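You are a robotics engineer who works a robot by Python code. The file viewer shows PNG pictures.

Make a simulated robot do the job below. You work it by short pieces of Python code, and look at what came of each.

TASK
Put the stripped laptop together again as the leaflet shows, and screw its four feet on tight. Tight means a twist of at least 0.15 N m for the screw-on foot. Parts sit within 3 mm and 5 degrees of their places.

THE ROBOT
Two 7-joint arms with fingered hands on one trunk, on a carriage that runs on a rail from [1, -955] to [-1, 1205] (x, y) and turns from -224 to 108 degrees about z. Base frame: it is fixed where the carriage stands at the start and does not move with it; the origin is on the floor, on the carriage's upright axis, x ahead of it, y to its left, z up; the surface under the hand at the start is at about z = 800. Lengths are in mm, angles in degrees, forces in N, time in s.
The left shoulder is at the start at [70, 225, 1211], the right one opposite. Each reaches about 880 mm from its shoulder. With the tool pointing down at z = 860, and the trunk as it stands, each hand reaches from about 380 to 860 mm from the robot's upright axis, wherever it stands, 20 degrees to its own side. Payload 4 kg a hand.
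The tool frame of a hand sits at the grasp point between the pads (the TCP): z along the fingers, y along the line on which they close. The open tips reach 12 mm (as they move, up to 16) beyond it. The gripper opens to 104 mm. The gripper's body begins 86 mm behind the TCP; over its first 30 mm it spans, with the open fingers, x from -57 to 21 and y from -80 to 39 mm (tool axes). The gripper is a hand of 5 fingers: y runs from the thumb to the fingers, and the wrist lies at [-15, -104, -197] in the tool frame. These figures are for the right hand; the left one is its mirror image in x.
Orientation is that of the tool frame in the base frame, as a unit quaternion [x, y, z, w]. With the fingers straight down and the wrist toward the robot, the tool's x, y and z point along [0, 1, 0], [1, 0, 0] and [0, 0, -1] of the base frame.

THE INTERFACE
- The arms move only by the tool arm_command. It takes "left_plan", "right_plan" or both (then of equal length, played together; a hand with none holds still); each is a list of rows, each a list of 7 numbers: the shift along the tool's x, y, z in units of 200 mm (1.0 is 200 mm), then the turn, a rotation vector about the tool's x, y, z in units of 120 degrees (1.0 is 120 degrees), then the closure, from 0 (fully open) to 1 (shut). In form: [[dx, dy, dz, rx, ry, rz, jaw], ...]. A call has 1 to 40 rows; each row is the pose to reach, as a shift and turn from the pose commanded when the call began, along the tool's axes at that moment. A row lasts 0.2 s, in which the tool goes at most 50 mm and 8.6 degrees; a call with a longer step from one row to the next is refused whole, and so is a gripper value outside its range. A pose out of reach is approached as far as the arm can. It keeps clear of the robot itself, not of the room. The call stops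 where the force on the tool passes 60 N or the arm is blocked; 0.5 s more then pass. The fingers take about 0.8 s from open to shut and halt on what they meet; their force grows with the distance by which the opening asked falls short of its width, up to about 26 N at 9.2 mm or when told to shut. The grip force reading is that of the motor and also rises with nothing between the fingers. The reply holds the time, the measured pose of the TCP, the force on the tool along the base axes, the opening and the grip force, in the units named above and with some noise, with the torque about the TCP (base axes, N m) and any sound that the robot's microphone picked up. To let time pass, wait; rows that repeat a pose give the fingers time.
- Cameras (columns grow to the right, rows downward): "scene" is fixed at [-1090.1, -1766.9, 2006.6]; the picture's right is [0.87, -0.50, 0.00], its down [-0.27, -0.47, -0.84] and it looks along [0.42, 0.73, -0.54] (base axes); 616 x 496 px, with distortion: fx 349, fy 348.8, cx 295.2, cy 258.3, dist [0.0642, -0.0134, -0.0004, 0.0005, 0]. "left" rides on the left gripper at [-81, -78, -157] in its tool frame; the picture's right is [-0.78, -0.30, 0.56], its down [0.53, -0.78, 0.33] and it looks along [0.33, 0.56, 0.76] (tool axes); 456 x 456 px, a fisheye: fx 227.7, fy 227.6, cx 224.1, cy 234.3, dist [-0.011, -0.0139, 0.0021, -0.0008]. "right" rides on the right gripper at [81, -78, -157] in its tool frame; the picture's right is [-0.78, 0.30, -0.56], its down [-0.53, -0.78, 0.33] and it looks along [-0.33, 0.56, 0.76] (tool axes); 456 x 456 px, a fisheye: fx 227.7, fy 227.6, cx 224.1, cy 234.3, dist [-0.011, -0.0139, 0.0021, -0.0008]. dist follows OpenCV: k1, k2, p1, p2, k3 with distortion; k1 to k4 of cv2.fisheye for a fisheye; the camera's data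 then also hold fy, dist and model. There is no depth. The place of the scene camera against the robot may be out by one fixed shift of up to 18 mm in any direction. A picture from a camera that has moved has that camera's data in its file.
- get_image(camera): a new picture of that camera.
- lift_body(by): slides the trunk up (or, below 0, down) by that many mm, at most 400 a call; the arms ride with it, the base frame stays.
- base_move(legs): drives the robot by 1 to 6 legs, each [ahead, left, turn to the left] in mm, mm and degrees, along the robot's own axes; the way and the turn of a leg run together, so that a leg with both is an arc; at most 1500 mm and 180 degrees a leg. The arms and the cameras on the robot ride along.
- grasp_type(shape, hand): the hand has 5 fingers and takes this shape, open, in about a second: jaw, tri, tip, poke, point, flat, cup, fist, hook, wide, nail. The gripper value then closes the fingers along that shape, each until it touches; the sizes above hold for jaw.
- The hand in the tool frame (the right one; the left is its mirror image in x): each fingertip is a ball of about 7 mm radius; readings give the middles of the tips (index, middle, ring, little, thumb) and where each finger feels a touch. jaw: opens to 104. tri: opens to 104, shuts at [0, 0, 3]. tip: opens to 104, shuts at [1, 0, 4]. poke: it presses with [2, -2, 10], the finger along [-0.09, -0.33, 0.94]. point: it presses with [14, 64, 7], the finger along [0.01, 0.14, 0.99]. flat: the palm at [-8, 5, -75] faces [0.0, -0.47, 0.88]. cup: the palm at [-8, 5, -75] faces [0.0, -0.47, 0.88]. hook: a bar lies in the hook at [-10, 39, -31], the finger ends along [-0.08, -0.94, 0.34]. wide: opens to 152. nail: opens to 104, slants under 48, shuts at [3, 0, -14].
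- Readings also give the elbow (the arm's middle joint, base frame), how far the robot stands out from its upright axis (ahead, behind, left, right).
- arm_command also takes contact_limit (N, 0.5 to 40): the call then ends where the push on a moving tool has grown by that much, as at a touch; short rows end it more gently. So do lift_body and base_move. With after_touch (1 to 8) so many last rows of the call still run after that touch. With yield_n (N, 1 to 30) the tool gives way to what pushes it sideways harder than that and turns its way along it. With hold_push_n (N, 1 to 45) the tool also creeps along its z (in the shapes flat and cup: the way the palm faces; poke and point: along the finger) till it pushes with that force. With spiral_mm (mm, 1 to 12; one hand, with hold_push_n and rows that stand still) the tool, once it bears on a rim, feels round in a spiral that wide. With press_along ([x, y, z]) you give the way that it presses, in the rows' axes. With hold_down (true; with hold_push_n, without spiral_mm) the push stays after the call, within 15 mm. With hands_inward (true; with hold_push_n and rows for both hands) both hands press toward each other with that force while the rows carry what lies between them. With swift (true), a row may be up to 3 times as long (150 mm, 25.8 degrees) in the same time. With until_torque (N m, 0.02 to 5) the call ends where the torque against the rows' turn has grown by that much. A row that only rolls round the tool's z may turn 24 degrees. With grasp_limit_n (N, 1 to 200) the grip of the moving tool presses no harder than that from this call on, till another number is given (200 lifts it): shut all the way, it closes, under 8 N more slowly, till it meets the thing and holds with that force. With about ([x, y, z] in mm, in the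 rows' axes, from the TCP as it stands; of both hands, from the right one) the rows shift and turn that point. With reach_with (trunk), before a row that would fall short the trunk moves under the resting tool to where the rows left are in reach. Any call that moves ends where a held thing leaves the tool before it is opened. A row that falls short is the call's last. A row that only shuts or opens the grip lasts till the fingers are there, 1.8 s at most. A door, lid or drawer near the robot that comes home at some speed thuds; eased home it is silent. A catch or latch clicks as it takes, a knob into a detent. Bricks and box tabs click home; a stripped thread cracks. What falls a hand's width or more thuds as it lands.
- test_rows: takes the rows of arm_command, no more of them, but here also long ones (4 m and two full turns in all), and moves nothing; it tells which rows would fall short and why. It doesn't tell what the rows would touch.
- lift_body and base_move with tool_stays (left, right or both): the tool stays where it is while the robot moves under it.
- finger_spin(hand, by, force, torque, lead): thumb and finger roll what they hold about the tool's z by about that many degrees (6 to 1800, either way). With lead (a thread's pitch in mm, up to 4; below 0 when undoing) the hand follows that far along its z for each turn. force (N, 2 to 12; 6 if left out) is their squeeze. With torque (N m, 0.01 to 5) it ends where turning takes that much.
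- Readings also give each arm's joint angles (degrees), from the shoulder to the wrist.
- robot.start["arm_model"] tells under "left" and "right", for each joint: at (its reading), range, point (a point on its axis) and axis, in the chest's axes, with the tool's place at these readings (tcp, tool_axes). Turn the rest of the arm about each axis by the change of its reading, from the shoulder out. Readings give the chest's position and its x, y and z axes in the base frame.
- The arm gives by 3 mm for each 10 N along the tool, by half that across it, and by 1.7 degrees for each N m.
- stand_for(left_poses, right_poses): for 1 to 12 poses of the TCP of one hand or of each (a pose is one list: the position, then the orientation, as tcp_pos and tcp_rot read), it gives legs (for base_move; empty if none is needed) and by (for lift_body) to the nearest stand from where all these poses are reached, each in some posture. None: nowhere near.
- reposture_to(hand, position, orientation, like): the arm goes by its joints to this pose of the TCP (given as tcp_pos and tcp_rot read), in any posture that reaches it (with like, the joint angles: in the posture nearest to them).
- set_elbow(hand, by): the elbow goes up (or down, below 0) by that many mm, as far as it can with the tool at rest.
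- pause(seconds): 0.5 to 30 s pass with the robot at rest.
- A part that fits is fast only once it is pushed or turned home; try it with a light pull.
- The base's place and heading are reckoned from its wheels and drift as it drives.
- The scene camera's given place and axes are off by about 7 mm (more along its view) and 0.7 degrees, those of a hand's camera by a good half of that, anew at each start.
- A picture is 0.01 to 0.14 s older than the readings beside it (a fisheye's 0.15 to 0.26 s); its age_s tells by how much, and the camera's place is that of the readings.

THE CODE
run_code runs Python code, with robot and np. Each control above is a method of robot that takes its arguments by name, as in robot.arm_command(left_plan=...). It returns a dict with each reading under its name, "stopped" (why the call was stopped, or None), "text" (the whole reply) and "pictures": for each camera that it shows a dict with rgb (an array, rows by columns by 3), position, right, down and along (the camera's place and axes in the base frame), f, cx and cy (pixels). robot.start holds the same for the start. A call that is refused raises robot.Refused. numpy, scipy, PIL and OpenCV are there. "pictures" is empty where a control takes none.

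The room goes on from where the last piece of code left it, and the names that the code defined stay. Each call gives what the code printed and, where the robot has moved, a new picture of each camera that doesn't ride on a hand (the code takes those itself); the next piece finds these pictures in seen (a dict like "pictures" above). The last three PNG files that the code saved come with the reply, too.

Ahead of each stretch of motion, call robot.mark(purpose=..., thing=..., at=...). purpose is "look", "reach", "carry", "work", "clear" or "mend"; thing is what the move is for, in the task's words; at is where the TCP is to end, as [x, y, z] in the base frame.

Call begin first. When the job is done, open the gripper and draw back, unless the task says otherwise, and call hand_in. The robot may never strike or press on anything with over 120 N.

Request:
begin()

```text
The code runs in /workdir/runs/start0.
clock: 0.0
left_tcp_pos: [558.8, -77.5, 1140.7]
left_tcp_rot: [0.707, 0.707, -0.001, 0.0]
left_wrist_force: [0.2, 0.5, 1.0]
left_torque: [-0.02, -0.04, -0.01]
left_finger_gap: 103.2
left_grasp_force: 0.0
left_shape: jaw
left_fingertips: [[-6.1, 58.1, 3.3], [11.3, 59.6, 4.3], [28.1, 59.9, -0.2], [42.7, 56.1, -18.7], [0.2, -59.5, 2.6]]
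left_joint angles: [83.4, 1.1, -60.2, 89.7, 42.6, -110.2, 67.6]
left_elbow: [410.5, 214.8, 1180.7]
right_tcp_pos: [412.9, -427.2, 1041.6]
right_tcp_rot: [0.707, 0.707, -0.002, -0.001]
right_wrist_force: [0.2, -0.2, 0.1]
right_torque: [0.03, 0.02, 0.0]
right_finger_gap: 103.4
right_grasp_force: 0.1
right_shape: jaw
right_fingertips: [[6.1, 57.5, 2.8], [-11.0, 59.0, 3.6], [-28.7, 59.5, -0.4], [-43.0, 57.2, -19.4], [-0.1, -59.4, 1.2]]
right_joint angles: [-4.0, 146.0, -33.4, 128.3, 35.3, 0.7, 98.5]
right_elbow: [108.3, -426.4, 1484.5]
trunk travel left (down, up): [-706.0, 234.0]
robot x, y, heading: [2.7, -1.3, -0.1]
stands out: [634.0, 228.0, 1425.0, 1175.0]
chest position: [-0.4, 0.6, 1211.7]
chest axes: [[1.0, 0.0, 0.0], [0.0, 1.0, 0.0], [0.0, 0.0, 1.0]]
at 0 s; pictures: scene
```

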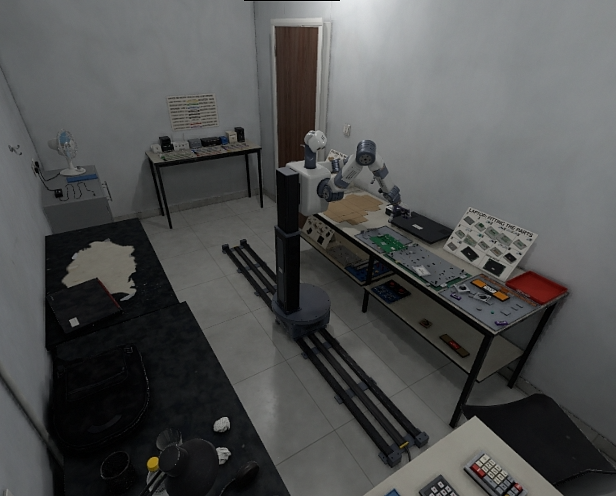

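```python
from PIL import Image
import cv2, json
print(robot.start.keys())
print(robot.start.get('arm_model'))
def grab(cam):
    r=robot.get_image(camera=cam)
    return r['pictures'][cam]
P={}
for c in ['scene','left','right']:
    P[c]=grab(c)
    print(c,{k:v for k,v in P[c].items() if k!='rgb'})
im=Image.fromarray(P['scene']['rgb']).crop((330,160,590,360)).resize((1300,1000),Image.LANCZOS); im.save('s.png')
Image.fromarray(P['left']['rgb']).resize((912,912),Image.LANCZOS).save('l.png')
Image.fromarray(P['right']['rgb']).resize((912,912),Image.LANCZOS).save('r.png')
```

```text
dict_keys(['stopped', 'text', 'clock', 'left_tcp_pos', 'left_tcp_rot', 'left_wrist_force', 'left_torque', 'left_finger_gap', 'left_grasp_force', 'left_shape', 'left_fingertips', 'left_joint angles', 'left_elbow', 'right_tcp_pos', 'right_tcp_rot', 'right_wrist_force', 'right_torque', 'right_finger_gap', 'right_grasp_force', 'right_shape', 'right_fingertips', 'right_joint angles', 'right_elbow', 'trunk travel left (down, up)', 'robot x, y, heading', 'stands out', 'chest position', 'chest axes', 'pictures', 'arm_model'])
{'left': {'at': [83.4, 1.07, -60.16, 89.75, 42.57, -110.25, 67.57], 'range': [[-66.0, 170.0], [-23.0, 147.0], [-147.0, 147.0], [2.0, 144.0], [-164.0, 164.0], [-115.0, 115.0], [-172.0, 172.0]], 'point': [[70.0, 155.0, 0.0], [70.0, 225.0, 0.0], [171.3, 226.9, -11.7], [409.1, 214.0, -29.2], [436.9, 125.6, 18.8], [453.8, -63.1, 125.9], [486.9, -63.1, 81.9]], 'axis': [[0.0, -1.0, 0.0], [0.1149, 0.0, 0.9934], [-0.9932, -0.0187, 0.1148], [-0.0904, -0.4974, -0.8628], [-0.0776, 0.8672, -0.4919], [-0.7383, -0.3815, -0.5562], [-0.6018, 0.0, 0.7987]], 'slides': [False, False, False, False, False, False, False], 'tcp': [558.2, -78.1, -71.4], 'tool_axes': [[0.0001, 1.0, 0.0], [1.0, -0.0001, -0.0001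], [-0.0001, 0.0, -1.0]]}, 'right': {'at': [-3.97, 145.95, -33.38, 128.26, 35.3, 0.65, 98.48], 'range': [[-66.0, 170.0], [-23.0, 147.0], [-147.0, 147.0], [2.0, 144.0], [-164.0, 164.0], [-115.0, 115.0], [-172.0, 172.0]], 'point': [[70.0, -155.0, 0.0], [70.0, -225.0, 0.0], [75.8, -282.1, 84.3], [105.7, -424.5, 273.7], [178.3, -440.1, 200.4], [309.2, -442.5, 26.7], [342.3, -442.5, -17.3]], 'axis': [[0.0, -1.0, 0.0], [-0.9976, 0.0, 0.0692], [0.0573, -0.5599, 0.8266], [0.5812, 0.6919, 0.4283], [0.6018, -0.0113, -0.7985], [0.7909, 0.1474, 0.594], [0.6005, 0.0, -0.7996]], 'slides': [False, False, False, False, False, False, False], 'tcp': [413.4, -427.5, -170.8], 'tool_axes': [[0.0, 1.0, 0.0], [1.0, 0.0, -0.0016], [-0.0016, 0.0, -1.0]]}}
scene {'position': array([-1090.1, -1766.9,  2006.6]), 'right': array([ 0.8678, -0.4969,  0.    ]), 'down': array([-0.2695, -0.4708, -0.8401]), 'along': array([ 0.4174,  0.729 , -0.5425]), 'f': 349.0, 'cx': 295.2, 'cy': 258.3, 'fy': 348.8, 'dist': array([ 0.0642, -0.0134, -0.0004,  0.0005,  0.    ]), 'model': 'radial', 'age_s': 0.132}
left {'position': array([ 481.6, -158.3, 1296.4]), 'right': array([-0.2958, -0.776 , -0.557 ]), 'down': array([-0.7768,  0.5348, -0.3325]), 'along': array([ 0.5559,  0.3343, -0.761 ]), 'f': 227.7, 'cx': 224.1, 'cy': 234.3, 'fy': 227.6, 'dist': array([-0.011 , -0.0139,  0.0021, -0.0008]), 'model': 'fisheye', 'age_s': 0.218}
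right {'position': array([ 336.1, -345.6, 1198.4]), 'right': array([ 0.2971, -0.7765,  0.5557]), 'down': array([-0.777, -0.535, -0.332]), 'along': array([ 0.555 , -0.3331, -0.7622]), 'f': 227.7, 'cx': 224.1, 'cy': 234.3, 'fy': 227.6, 'dist': array([-0.011 , -0.0139,  0.0021, -0.0008]), 'model': 'fisheye', 'age_s': 0.177}
at 0 s; pictures: s.png, l.png, r.png
```

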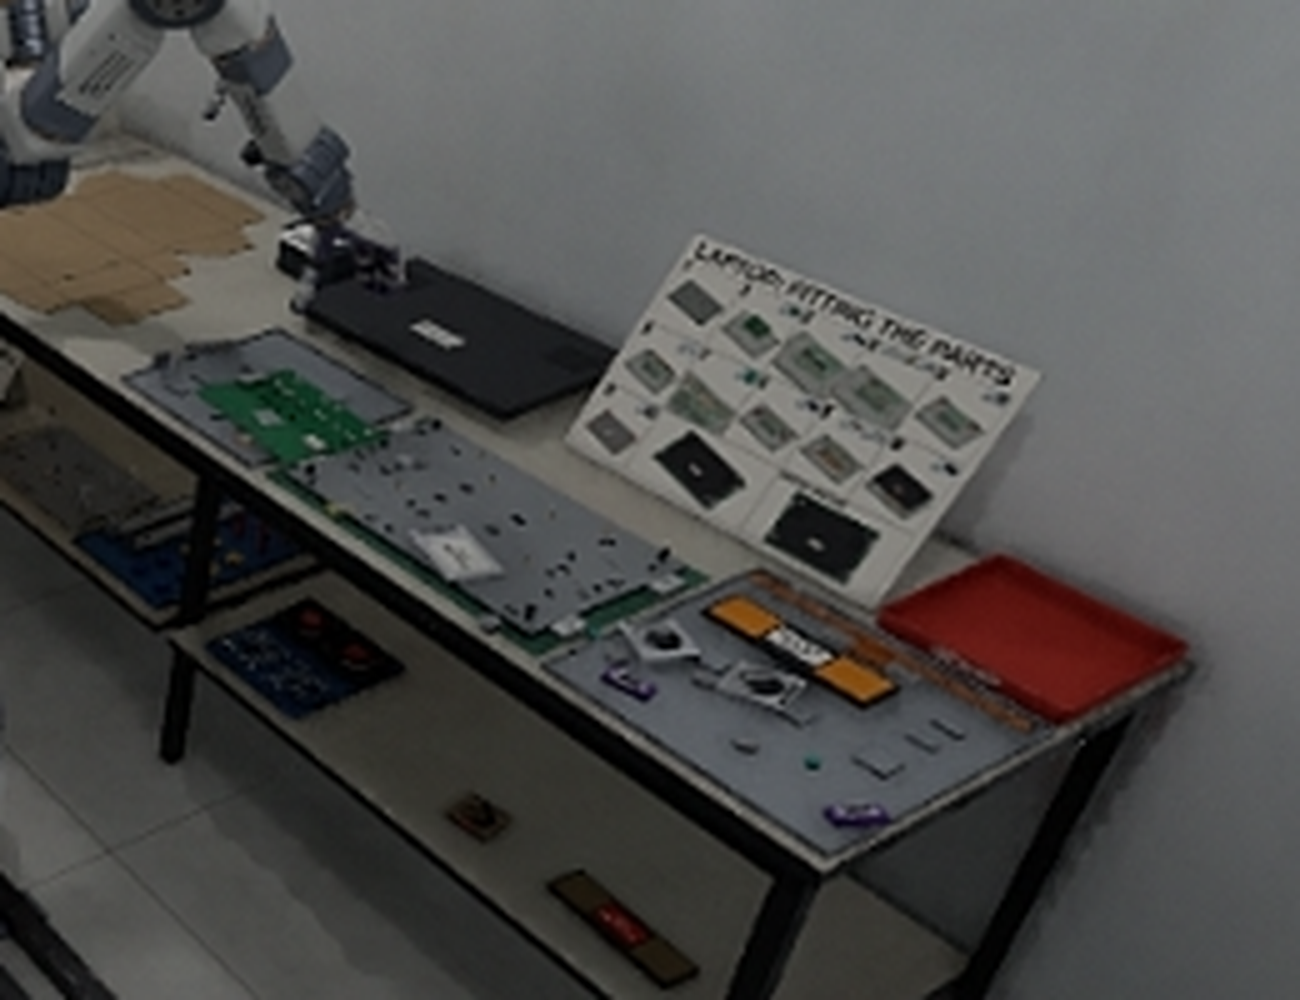

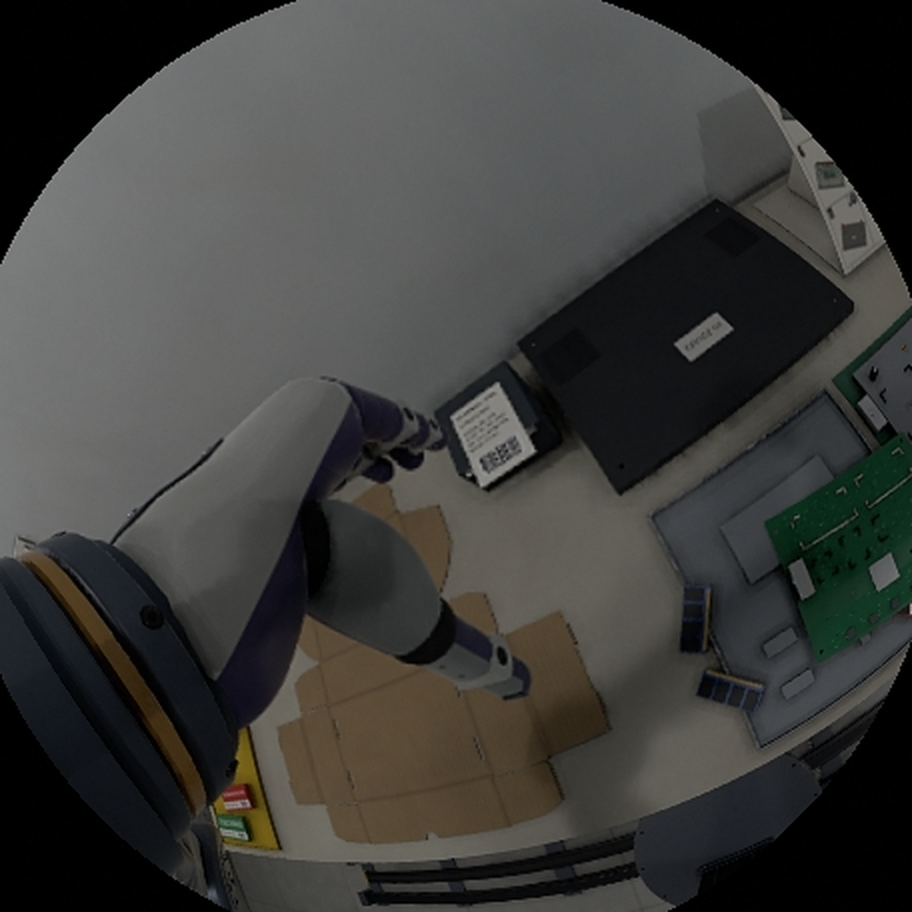

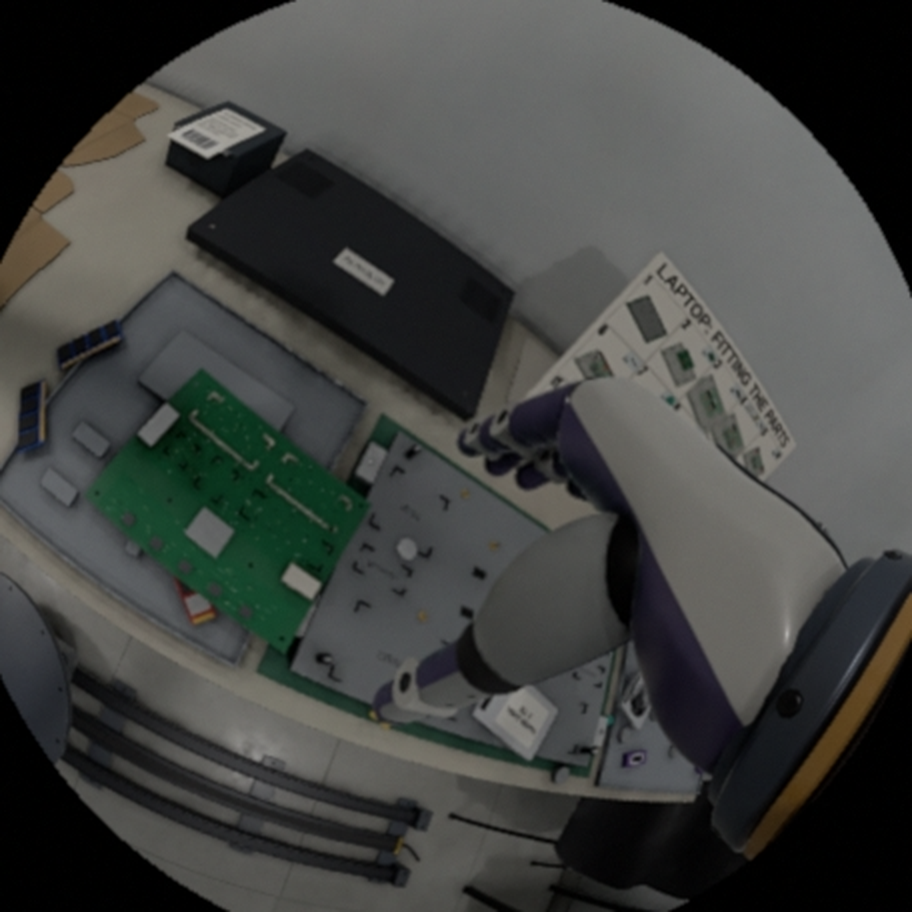

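```python
from scipy.spatial.transform import Rotation as Rot, Slerp
from PIL import ImageDraw
import time
def grabn(cam,n=4):
    ps=[grab(cam) for _ in range(n)]
    p=dict(ps[-1]); p['rgb']=np.mean([q['rgb'].astype(np.float32) for q in ps],0)
    for k in ['position','right','down','along']:
        p[k]=np.mean([q[k] for q in ps],0)
    return p
def camR(p): 
    M=np.array([p['right'],p['down'],p['along']],float)
    u,s,vt=np.linalg.svd(M); return u@vt
def proj(p,X):
    X=np.asarray(X,float); sh=X.shape[:-1]
    c=(X.reshape(-1,3)-p['position'])@camR(p).T
    d=p['dist']
    if p['model']=='fisheye':
        r=np.hypot(c[:,0],c[:,1])+1e-12; th=np.arctan2(r,c[:,2])
        td=th*(1+d[0]*th**2+d[1]*th**4+d[2]*th**6+d[3]*th**8)
        x=c[:,0]/r*td; y=c[:,1]/r*td
        bad=th>1.45
        x[bad]=-10;y[bad]=-10
    else:
        a=c[:,0]/c[:,2]; b=c[:,1]/c[:,2]; r2=a*a+b*b
        k=1+d[0]*r2+d[1]*r2**2+d[4]*r2**3
        x=a*k+2*d[2]*a*b+d[3]*(r2+2*a*a); y=b*k+d[2]*(r2+2*b*b)+2*d[3]*a*b
    return np.stack([p['f']*x+p['cx'],p['fy']*y+p['cy']],-1).reshape(sh+(2,))
def ray(p,uv):
    u,v=uv; x=(u-p['cx'])/p['f']; y=(v-p['cy'])/p['fy']; d=p['dist']
    if p['model']=='fisheye':
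        td=np.hypot(x,y); th=td
        for _ in range(20): th=td/(1+d[0]*th**2+d[1]*th**4+d[2]*th**6+d[3]*th**8)
        c=np.array([x/td*np.sin(th),y/td*np.sin(th),np.cos(th)])
    else:
        K=np.array([[p['f'],0,p['cx']],[0,p['fy'],p['cy']],[0,0,1]])
        a=cv2.undistortPoints(np.array([[[u,v]]],float),K,np.array(d))[0,0]
        c=np.array([a[0],a[1],1]); c/=np.linalg.norm(c)
    return camR(p).T@c
def onz(p,uv,z):
    r=ray(p,uv); t=(z-p['position'][2])/r[2]; return p['position']+t*r
def tri(obs):
    A=np.zeros((3,3));b=np.zeros(3)
    for p,uv in obs:
        r=ray(p,uv);M=np.eye(3)-np.outer(r,r);A+=M;b+=M@p['position']
    X=np.linalg.solve(A,b)
    return X,[np.round(proj(p,X)-uv,1) for p,uv in obs]
def tone(a,gain=1.0,gam=1.0):
    return (255*np.clip(a*gain/255,0,1)**gam).astype(np.uint8)
def ortho(p,xr,yr,z,s=2.0,name=None,gain=1.4,gam=0.85,grid=50,marks=None):
    # picture up = +x, picture left = +y
    H=int((xr[1]-xr[0])*s);W=int((yr[1]-yr[0])*s)
    xs=xr[1]-(np.arange(H)+.5)/s; ys=yr[1]-(np.arange(W)+.5)/s
    X=np.stack([np.repeat(xs[:,None],W,1),np.repeat(ys[None],H,0),np.full((H,W),float(z))],-1)
    uv=proj(p,X).astype(np.float32)
    o=cv2.remap(np.asarray(p['rgb'],np.float32),uv[...,0],uv[...,1],cv2.INTER_CUBIC)
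    im=Image.fromarray(tone(o,gain,gam)); d=ImageDraw.Draw(im,'RGBA')
    if grid:
        for x in np.arange(np.ceil(xr[0]/grid)*grid,xr[1],grid):
            v=(xr[1]-x)*s; d.line([(0,v),(W,v)],fill=(255,255,0,45)); d.text((2,v+1),str(int(x)),fill=(255,255,0,255))
        for y in np.arange(np.ceil(yr[0]/grid)*grid,yr[1],grid):
            u=(yr[1]-y)*s; d.line([(u,0),(u,H)],fill=(255,255,0,45)); d.text((u+2,2),str(int(y)),fill=(255,255,0,255))
    if marks is not None:
        for m in marks:
            u=(yr[1]-m[1])*s; v=(xr[1]-m[0])*s
            d.line([(u-5,v),(u+5,v)],fill=(255,0,0,255)); d.line([(u,v-5),(u,v+5)],fill=(255,0,0,255))
    if name: im.save(name)
    return im
def persp(p,target,fov=40,size=900,name=None,up=(0,0,1),gain=1.3,gam=0.9):
    a=np.asarray(target,float)-p['position'];a/=np.linalg.norm(a)
    r=np.cross(a,up);r/=np.linalg.norm(r);dn=np.cross(a,r)
    f=size/2/np.tan(np.radians(fov/2))
    g=(np.arange(size)-size/2+.5)/f
    X=p['position']+100*(a+g[None,:,None]*r+g[:,None,None]*dn)
    uv=proj(p,X).astype(np.float32)
    o=cv2.remap(np.asarray(p['rgb'],np.float32),uv[...,0],uv[...,1],cv2.INTER_CUBIC)
    im=Image.fromarray(tone(o,gain,gam))
    if name: im.save(name)
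    return im
def raw(p,name,box=None,k=2,gain=1.3,gam=0.9):
    im=Image.fromarray(tone(np.asarray(p['rgb'],np.float32),gain,gam))
    if box: im=im.crop(box)
    im=im.resize((im.width*k,im.height*k),Image.BICUBIC)
    if name: im.save(name)
    return im
t0=robot.get_image(camera='scene')['clock']
S0=grabn('scene',8);L0=grabn('left');R0=grabn('right')
print(t0, robot.get_image(camera='scene')['clock'])
ortho(S0,(250,950),(-1350,150),800,s=1.0,name='s.png',grid=100)
ortho(R0,(250,950),(-1000,0),800,s=1.3,name='r.png',grid=100)
ortho(L0,(250,950),(-700,300),800,s=1.3,name='l.png',grid=100)
```

```text
Traceback (most recent call last):
  File "code2", line 86, in <module>
    t0=robot.get_image(camera='scene')['clock']
       ~~~~~~~~~~~~~~~~~~~~~~~~~~~~~~~^^^^^^^^^
KeyError: 'clock'
at 0 s; pictures: none, as the robot has not moved
```

```python
r=robot.get_image(camera='scene');print(r.keys(), r['text'])
S0=grabn('scene',8);L0=grabn('left');R0=grabn('right')
ortho(S0,(250,950),(-1350,150),800,s=1.0,name='s.png',grid=100)
ortho(R0,(250,950),(-1000,0),800,s=1.3,name='r.png',grid=100)
ortho(L0,(250,950),(-700,300),800,s=1.3,name='l.png',grid=100)
```

```text
dict_keys(['stopped', 'text', 'taken', 'pictures']) taken
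at 0 s; pictures: s.png, r.png, l.png
```

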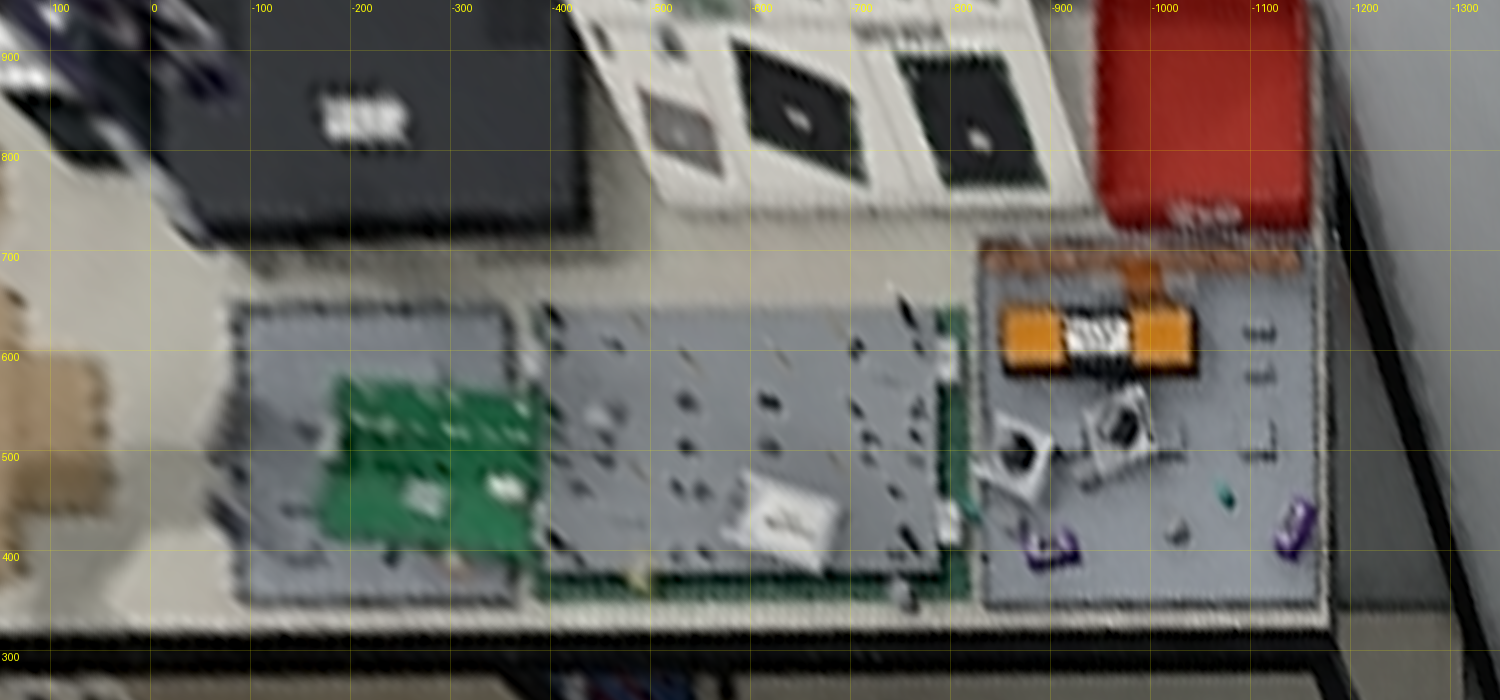

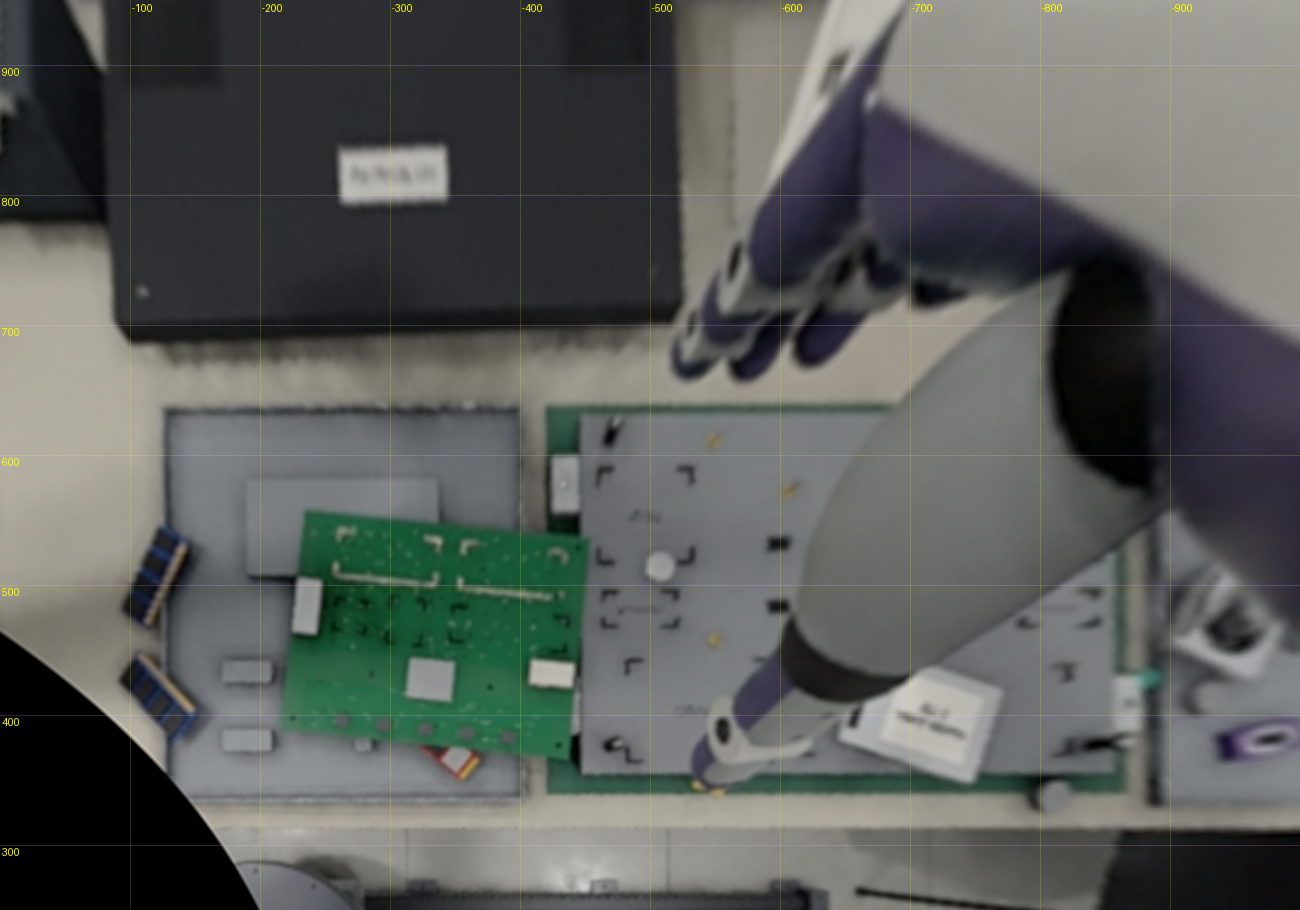

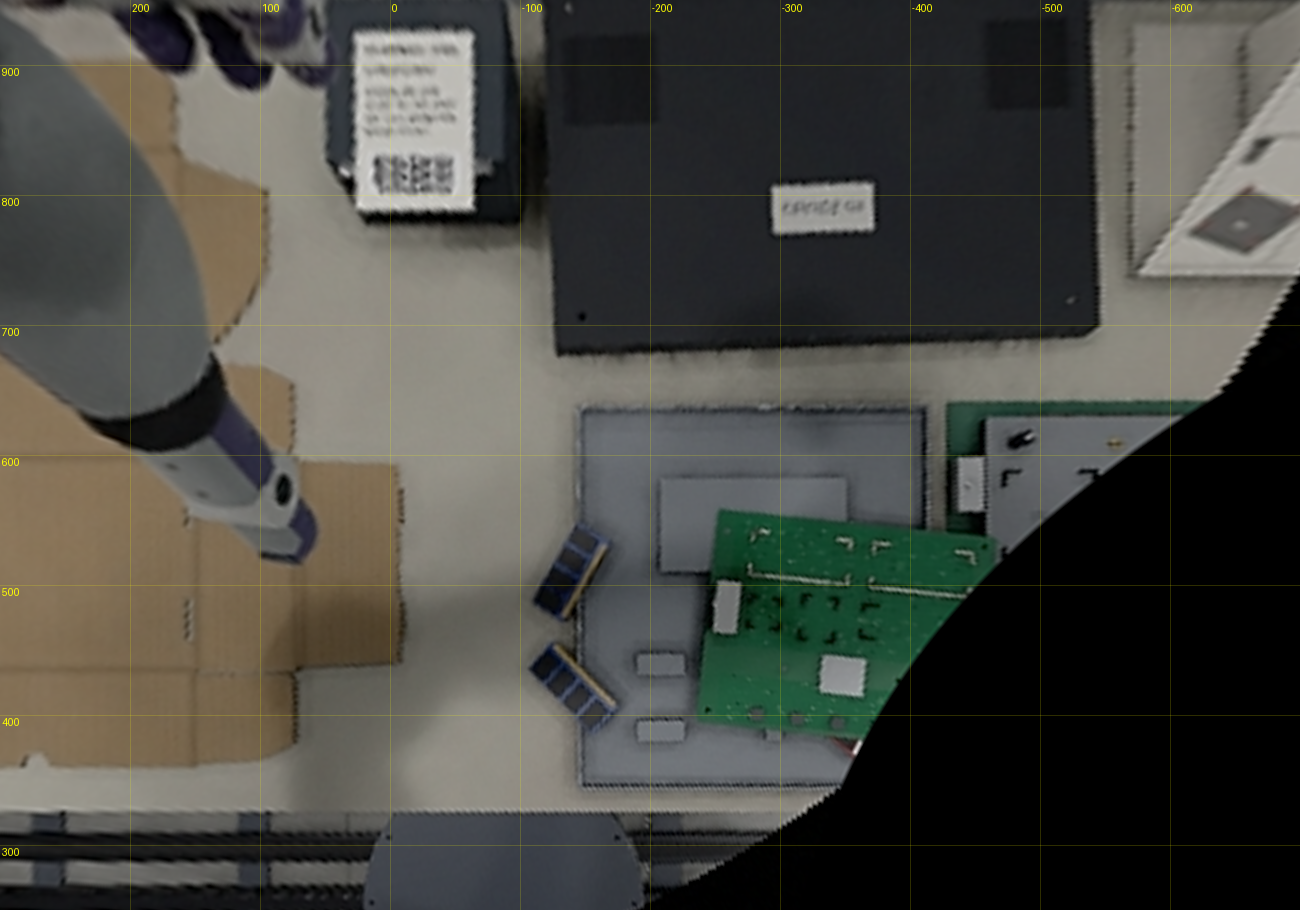

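```python
ST={'r':robot.start}
def show(r,hands=('left','right')):
    print('stopped:',r.get('stopped'),'| clock',r.get('clock'))
    for h in hands:
        print(h,'pos',r[h+'_tcp_pos'],'rot',r[h+'_tcp_rot'],'F',r[h+'_wrist_force'],'T',r[h+'_torque'],'gap',r[h+'_finger_gap'],'gf',r[h+'_grasp_force'],'J',r[h+'_joint angles'])
robot.mark(purpose='look',thing='leaflet and laptop parts',at=[413,-1077,1041])
r=robot.base_move(legs=[[0,-650,0]]);ST['r']=r
print(r['text'])
L1=grabn('left');R1=grabn('right')
raw(L1,'l.png');raw(R1,'r.png')
persp(L1,(800,-790,930),fov=65,size=1100,name='s.png')
```

```text
clock: 4.0
left_tcp_pos: [557.7, -722.6, 1139.4]
left_tcp_rot: [0.715, 0.699, -0.001, 0.0]
left_wrist_force: [0.1, -0.1, -0.4]
left_torque: [0.02, 0.01, 0.02]
left_finger_gap: 103.2
left_grasp_force: 0.0
left_shape: jaw
left_fingertips: [[-6.1, 58.1, 3.3], [11.3, 59.6, 4.3], [28.1, 59.9, -0.2], [42.7, 56.1, -18.7], [0.2, -59.5, 2.6]]
left_joint angles: [83.4, 1.1, -60.2, 89.8, 42.6, -110.2, 67.6]
left_elbow: [413.6, -426.7, 1181.7]
right_tcp_pos: [405.3, -1068.1, 1040.2]
right_tcp_rot: [0.715, 0.699, -0.001, -0.001]
right_wrist_force: [0.2, -0.5, -0.3]
right_torque: [0.03, 0.01, 0.01]
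right_finger_gap: 103.4
right_grasp_force: 0.0
right_shape: jaw
right_fingertips: [[6.1, 57.5, 2.8], [-11.0, 59.0, 3.6], [-28.7, 59.5, -0.4], [-43.0, 57.2, -19.4], [-0.1, -59.4, 1.2]]
right_joint angles: [-4.0, 146.0, -33.4, 128.3, 35.3, 0.6, 98.5]
right_elbow: [98.2, -1055.1, 1486.4]
trunk travel left (down, up): [-706.0, 234.0]
robot x, y, heading: [1.3, -633.4, -1.4]
stands out: [634.0, 228.0, 2059.0, 546.0]
chest position: [0.2, -632.7, 1211.8]
chest axes: [[0.9998, -0.0205, 0.0001], [0.0205, 0.9998, 0.0006], [-0.0001, -0.0006, 1.0]]
at 4 s; pictures: scene, l.png, r.png, s.png
```

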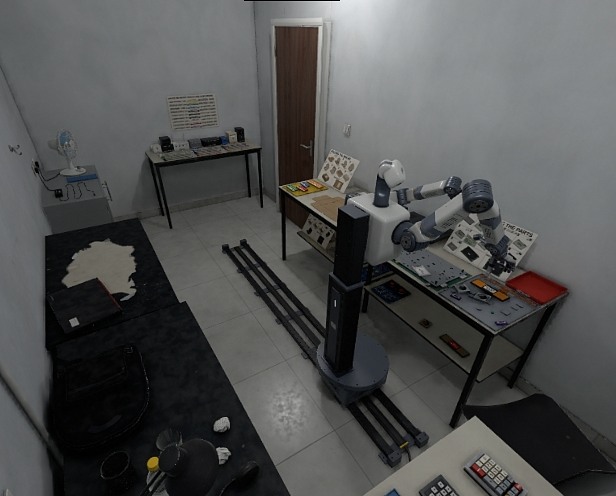

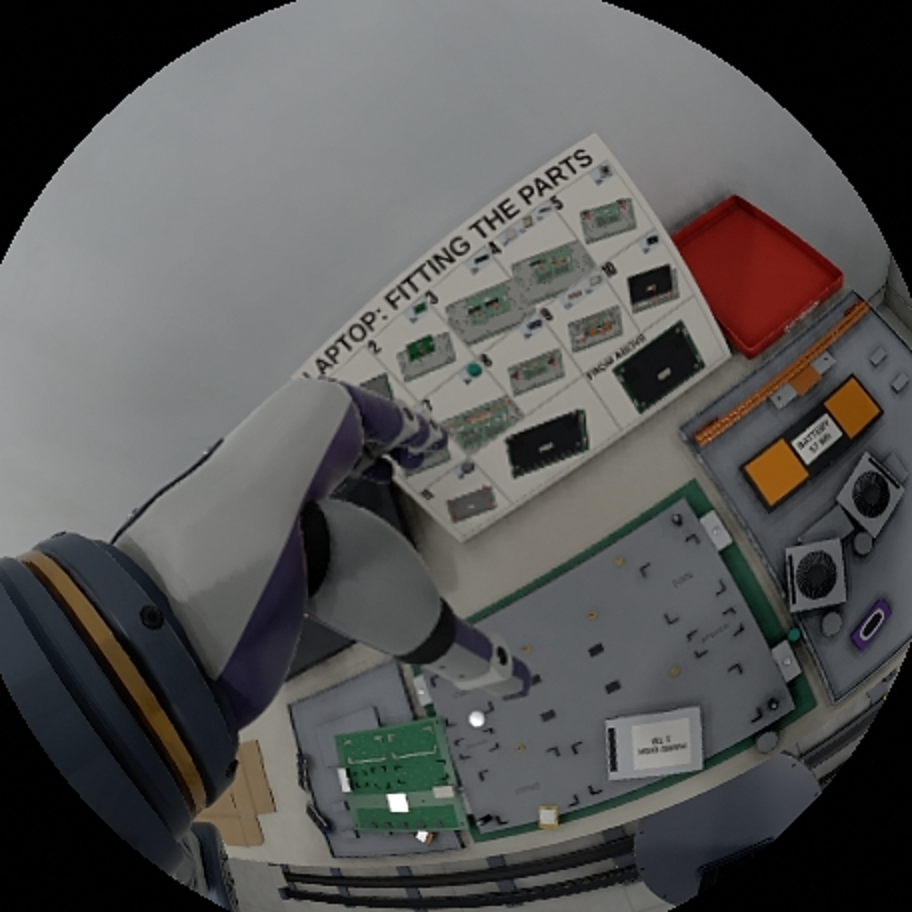

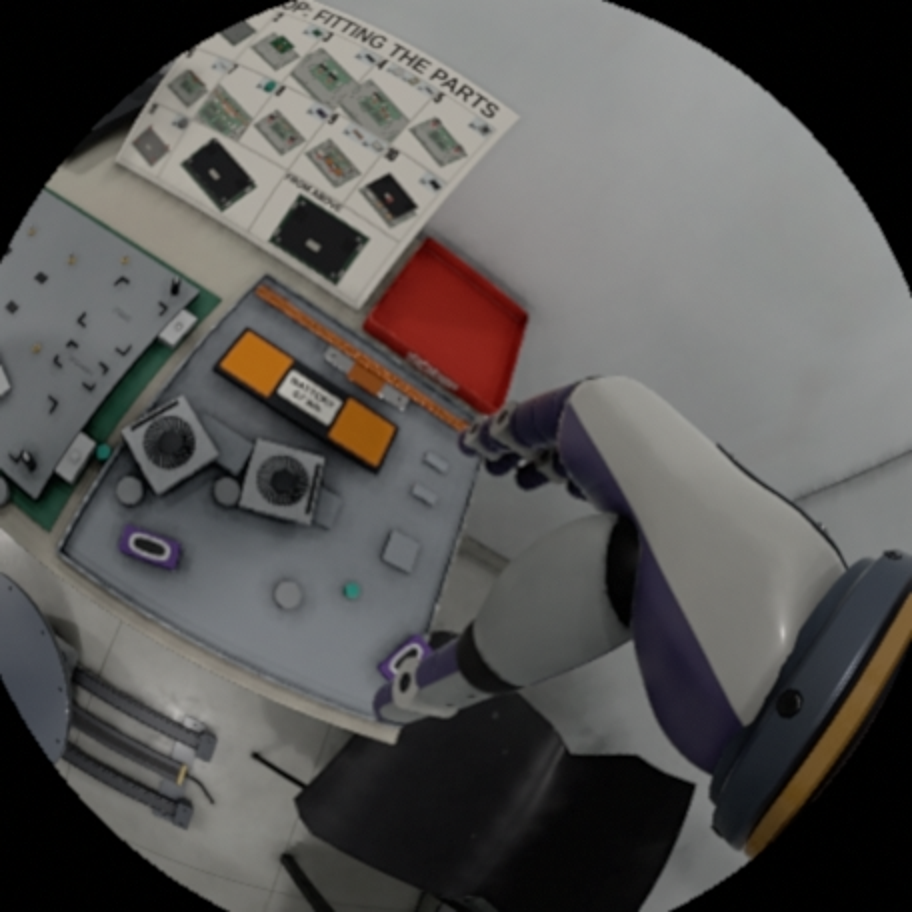

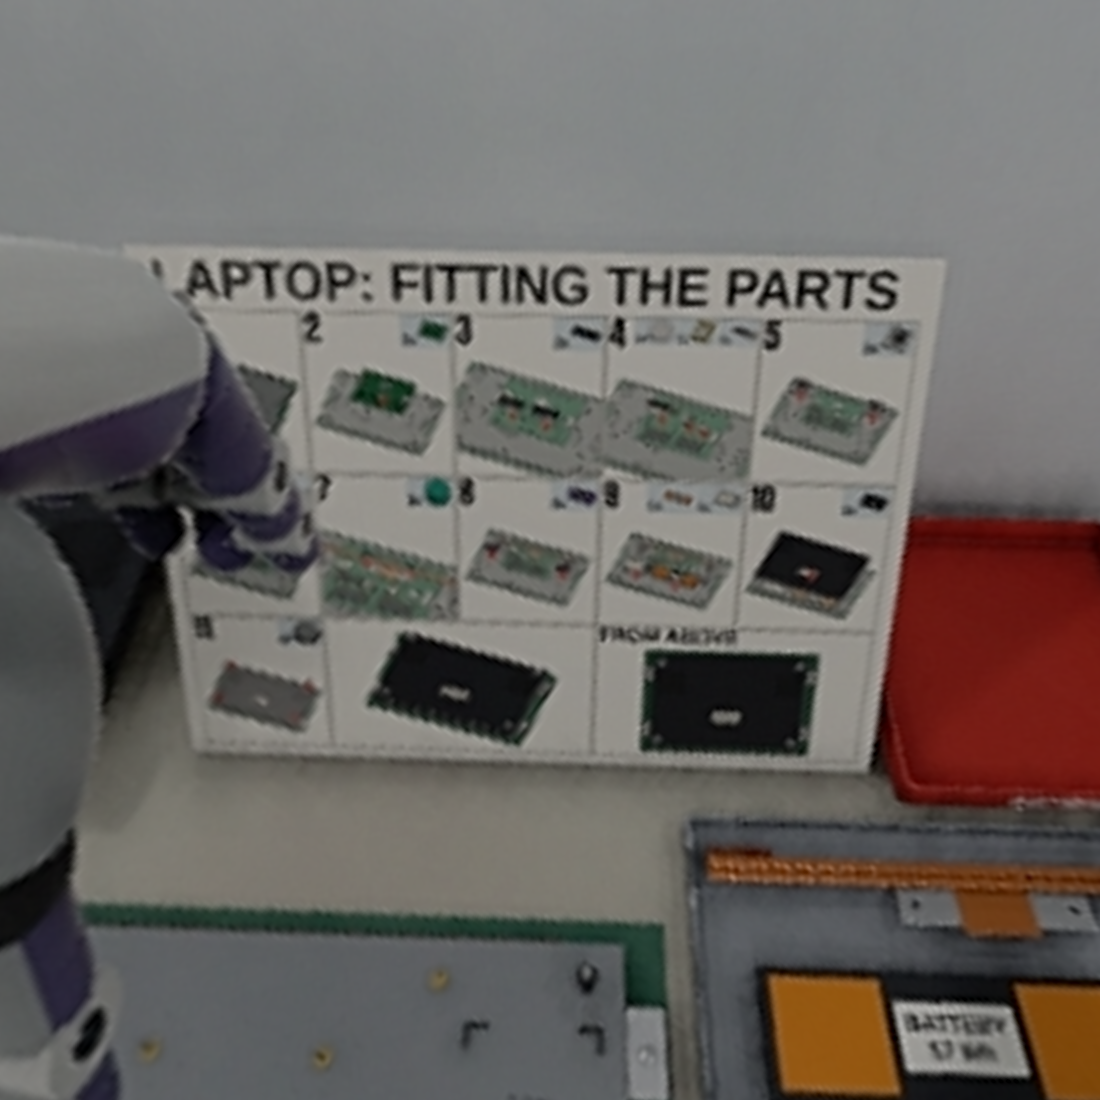

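```python
L1=grabn('left',8);R1=grabn('right',8)
ortho(L1,(300,760),(-1000,-350),805,s=2.2,name='l.png',grid=50)
ortho(R1,(300,760),(-1280,-680),805,s=2.2,name='r.png',grid=50)
ortho(R0,(300,760),(-680,-80),805,s=2.2,name='s.png',grid=50)
```

```text
at 4 s; pictures: l.png, r.png, s.png
```

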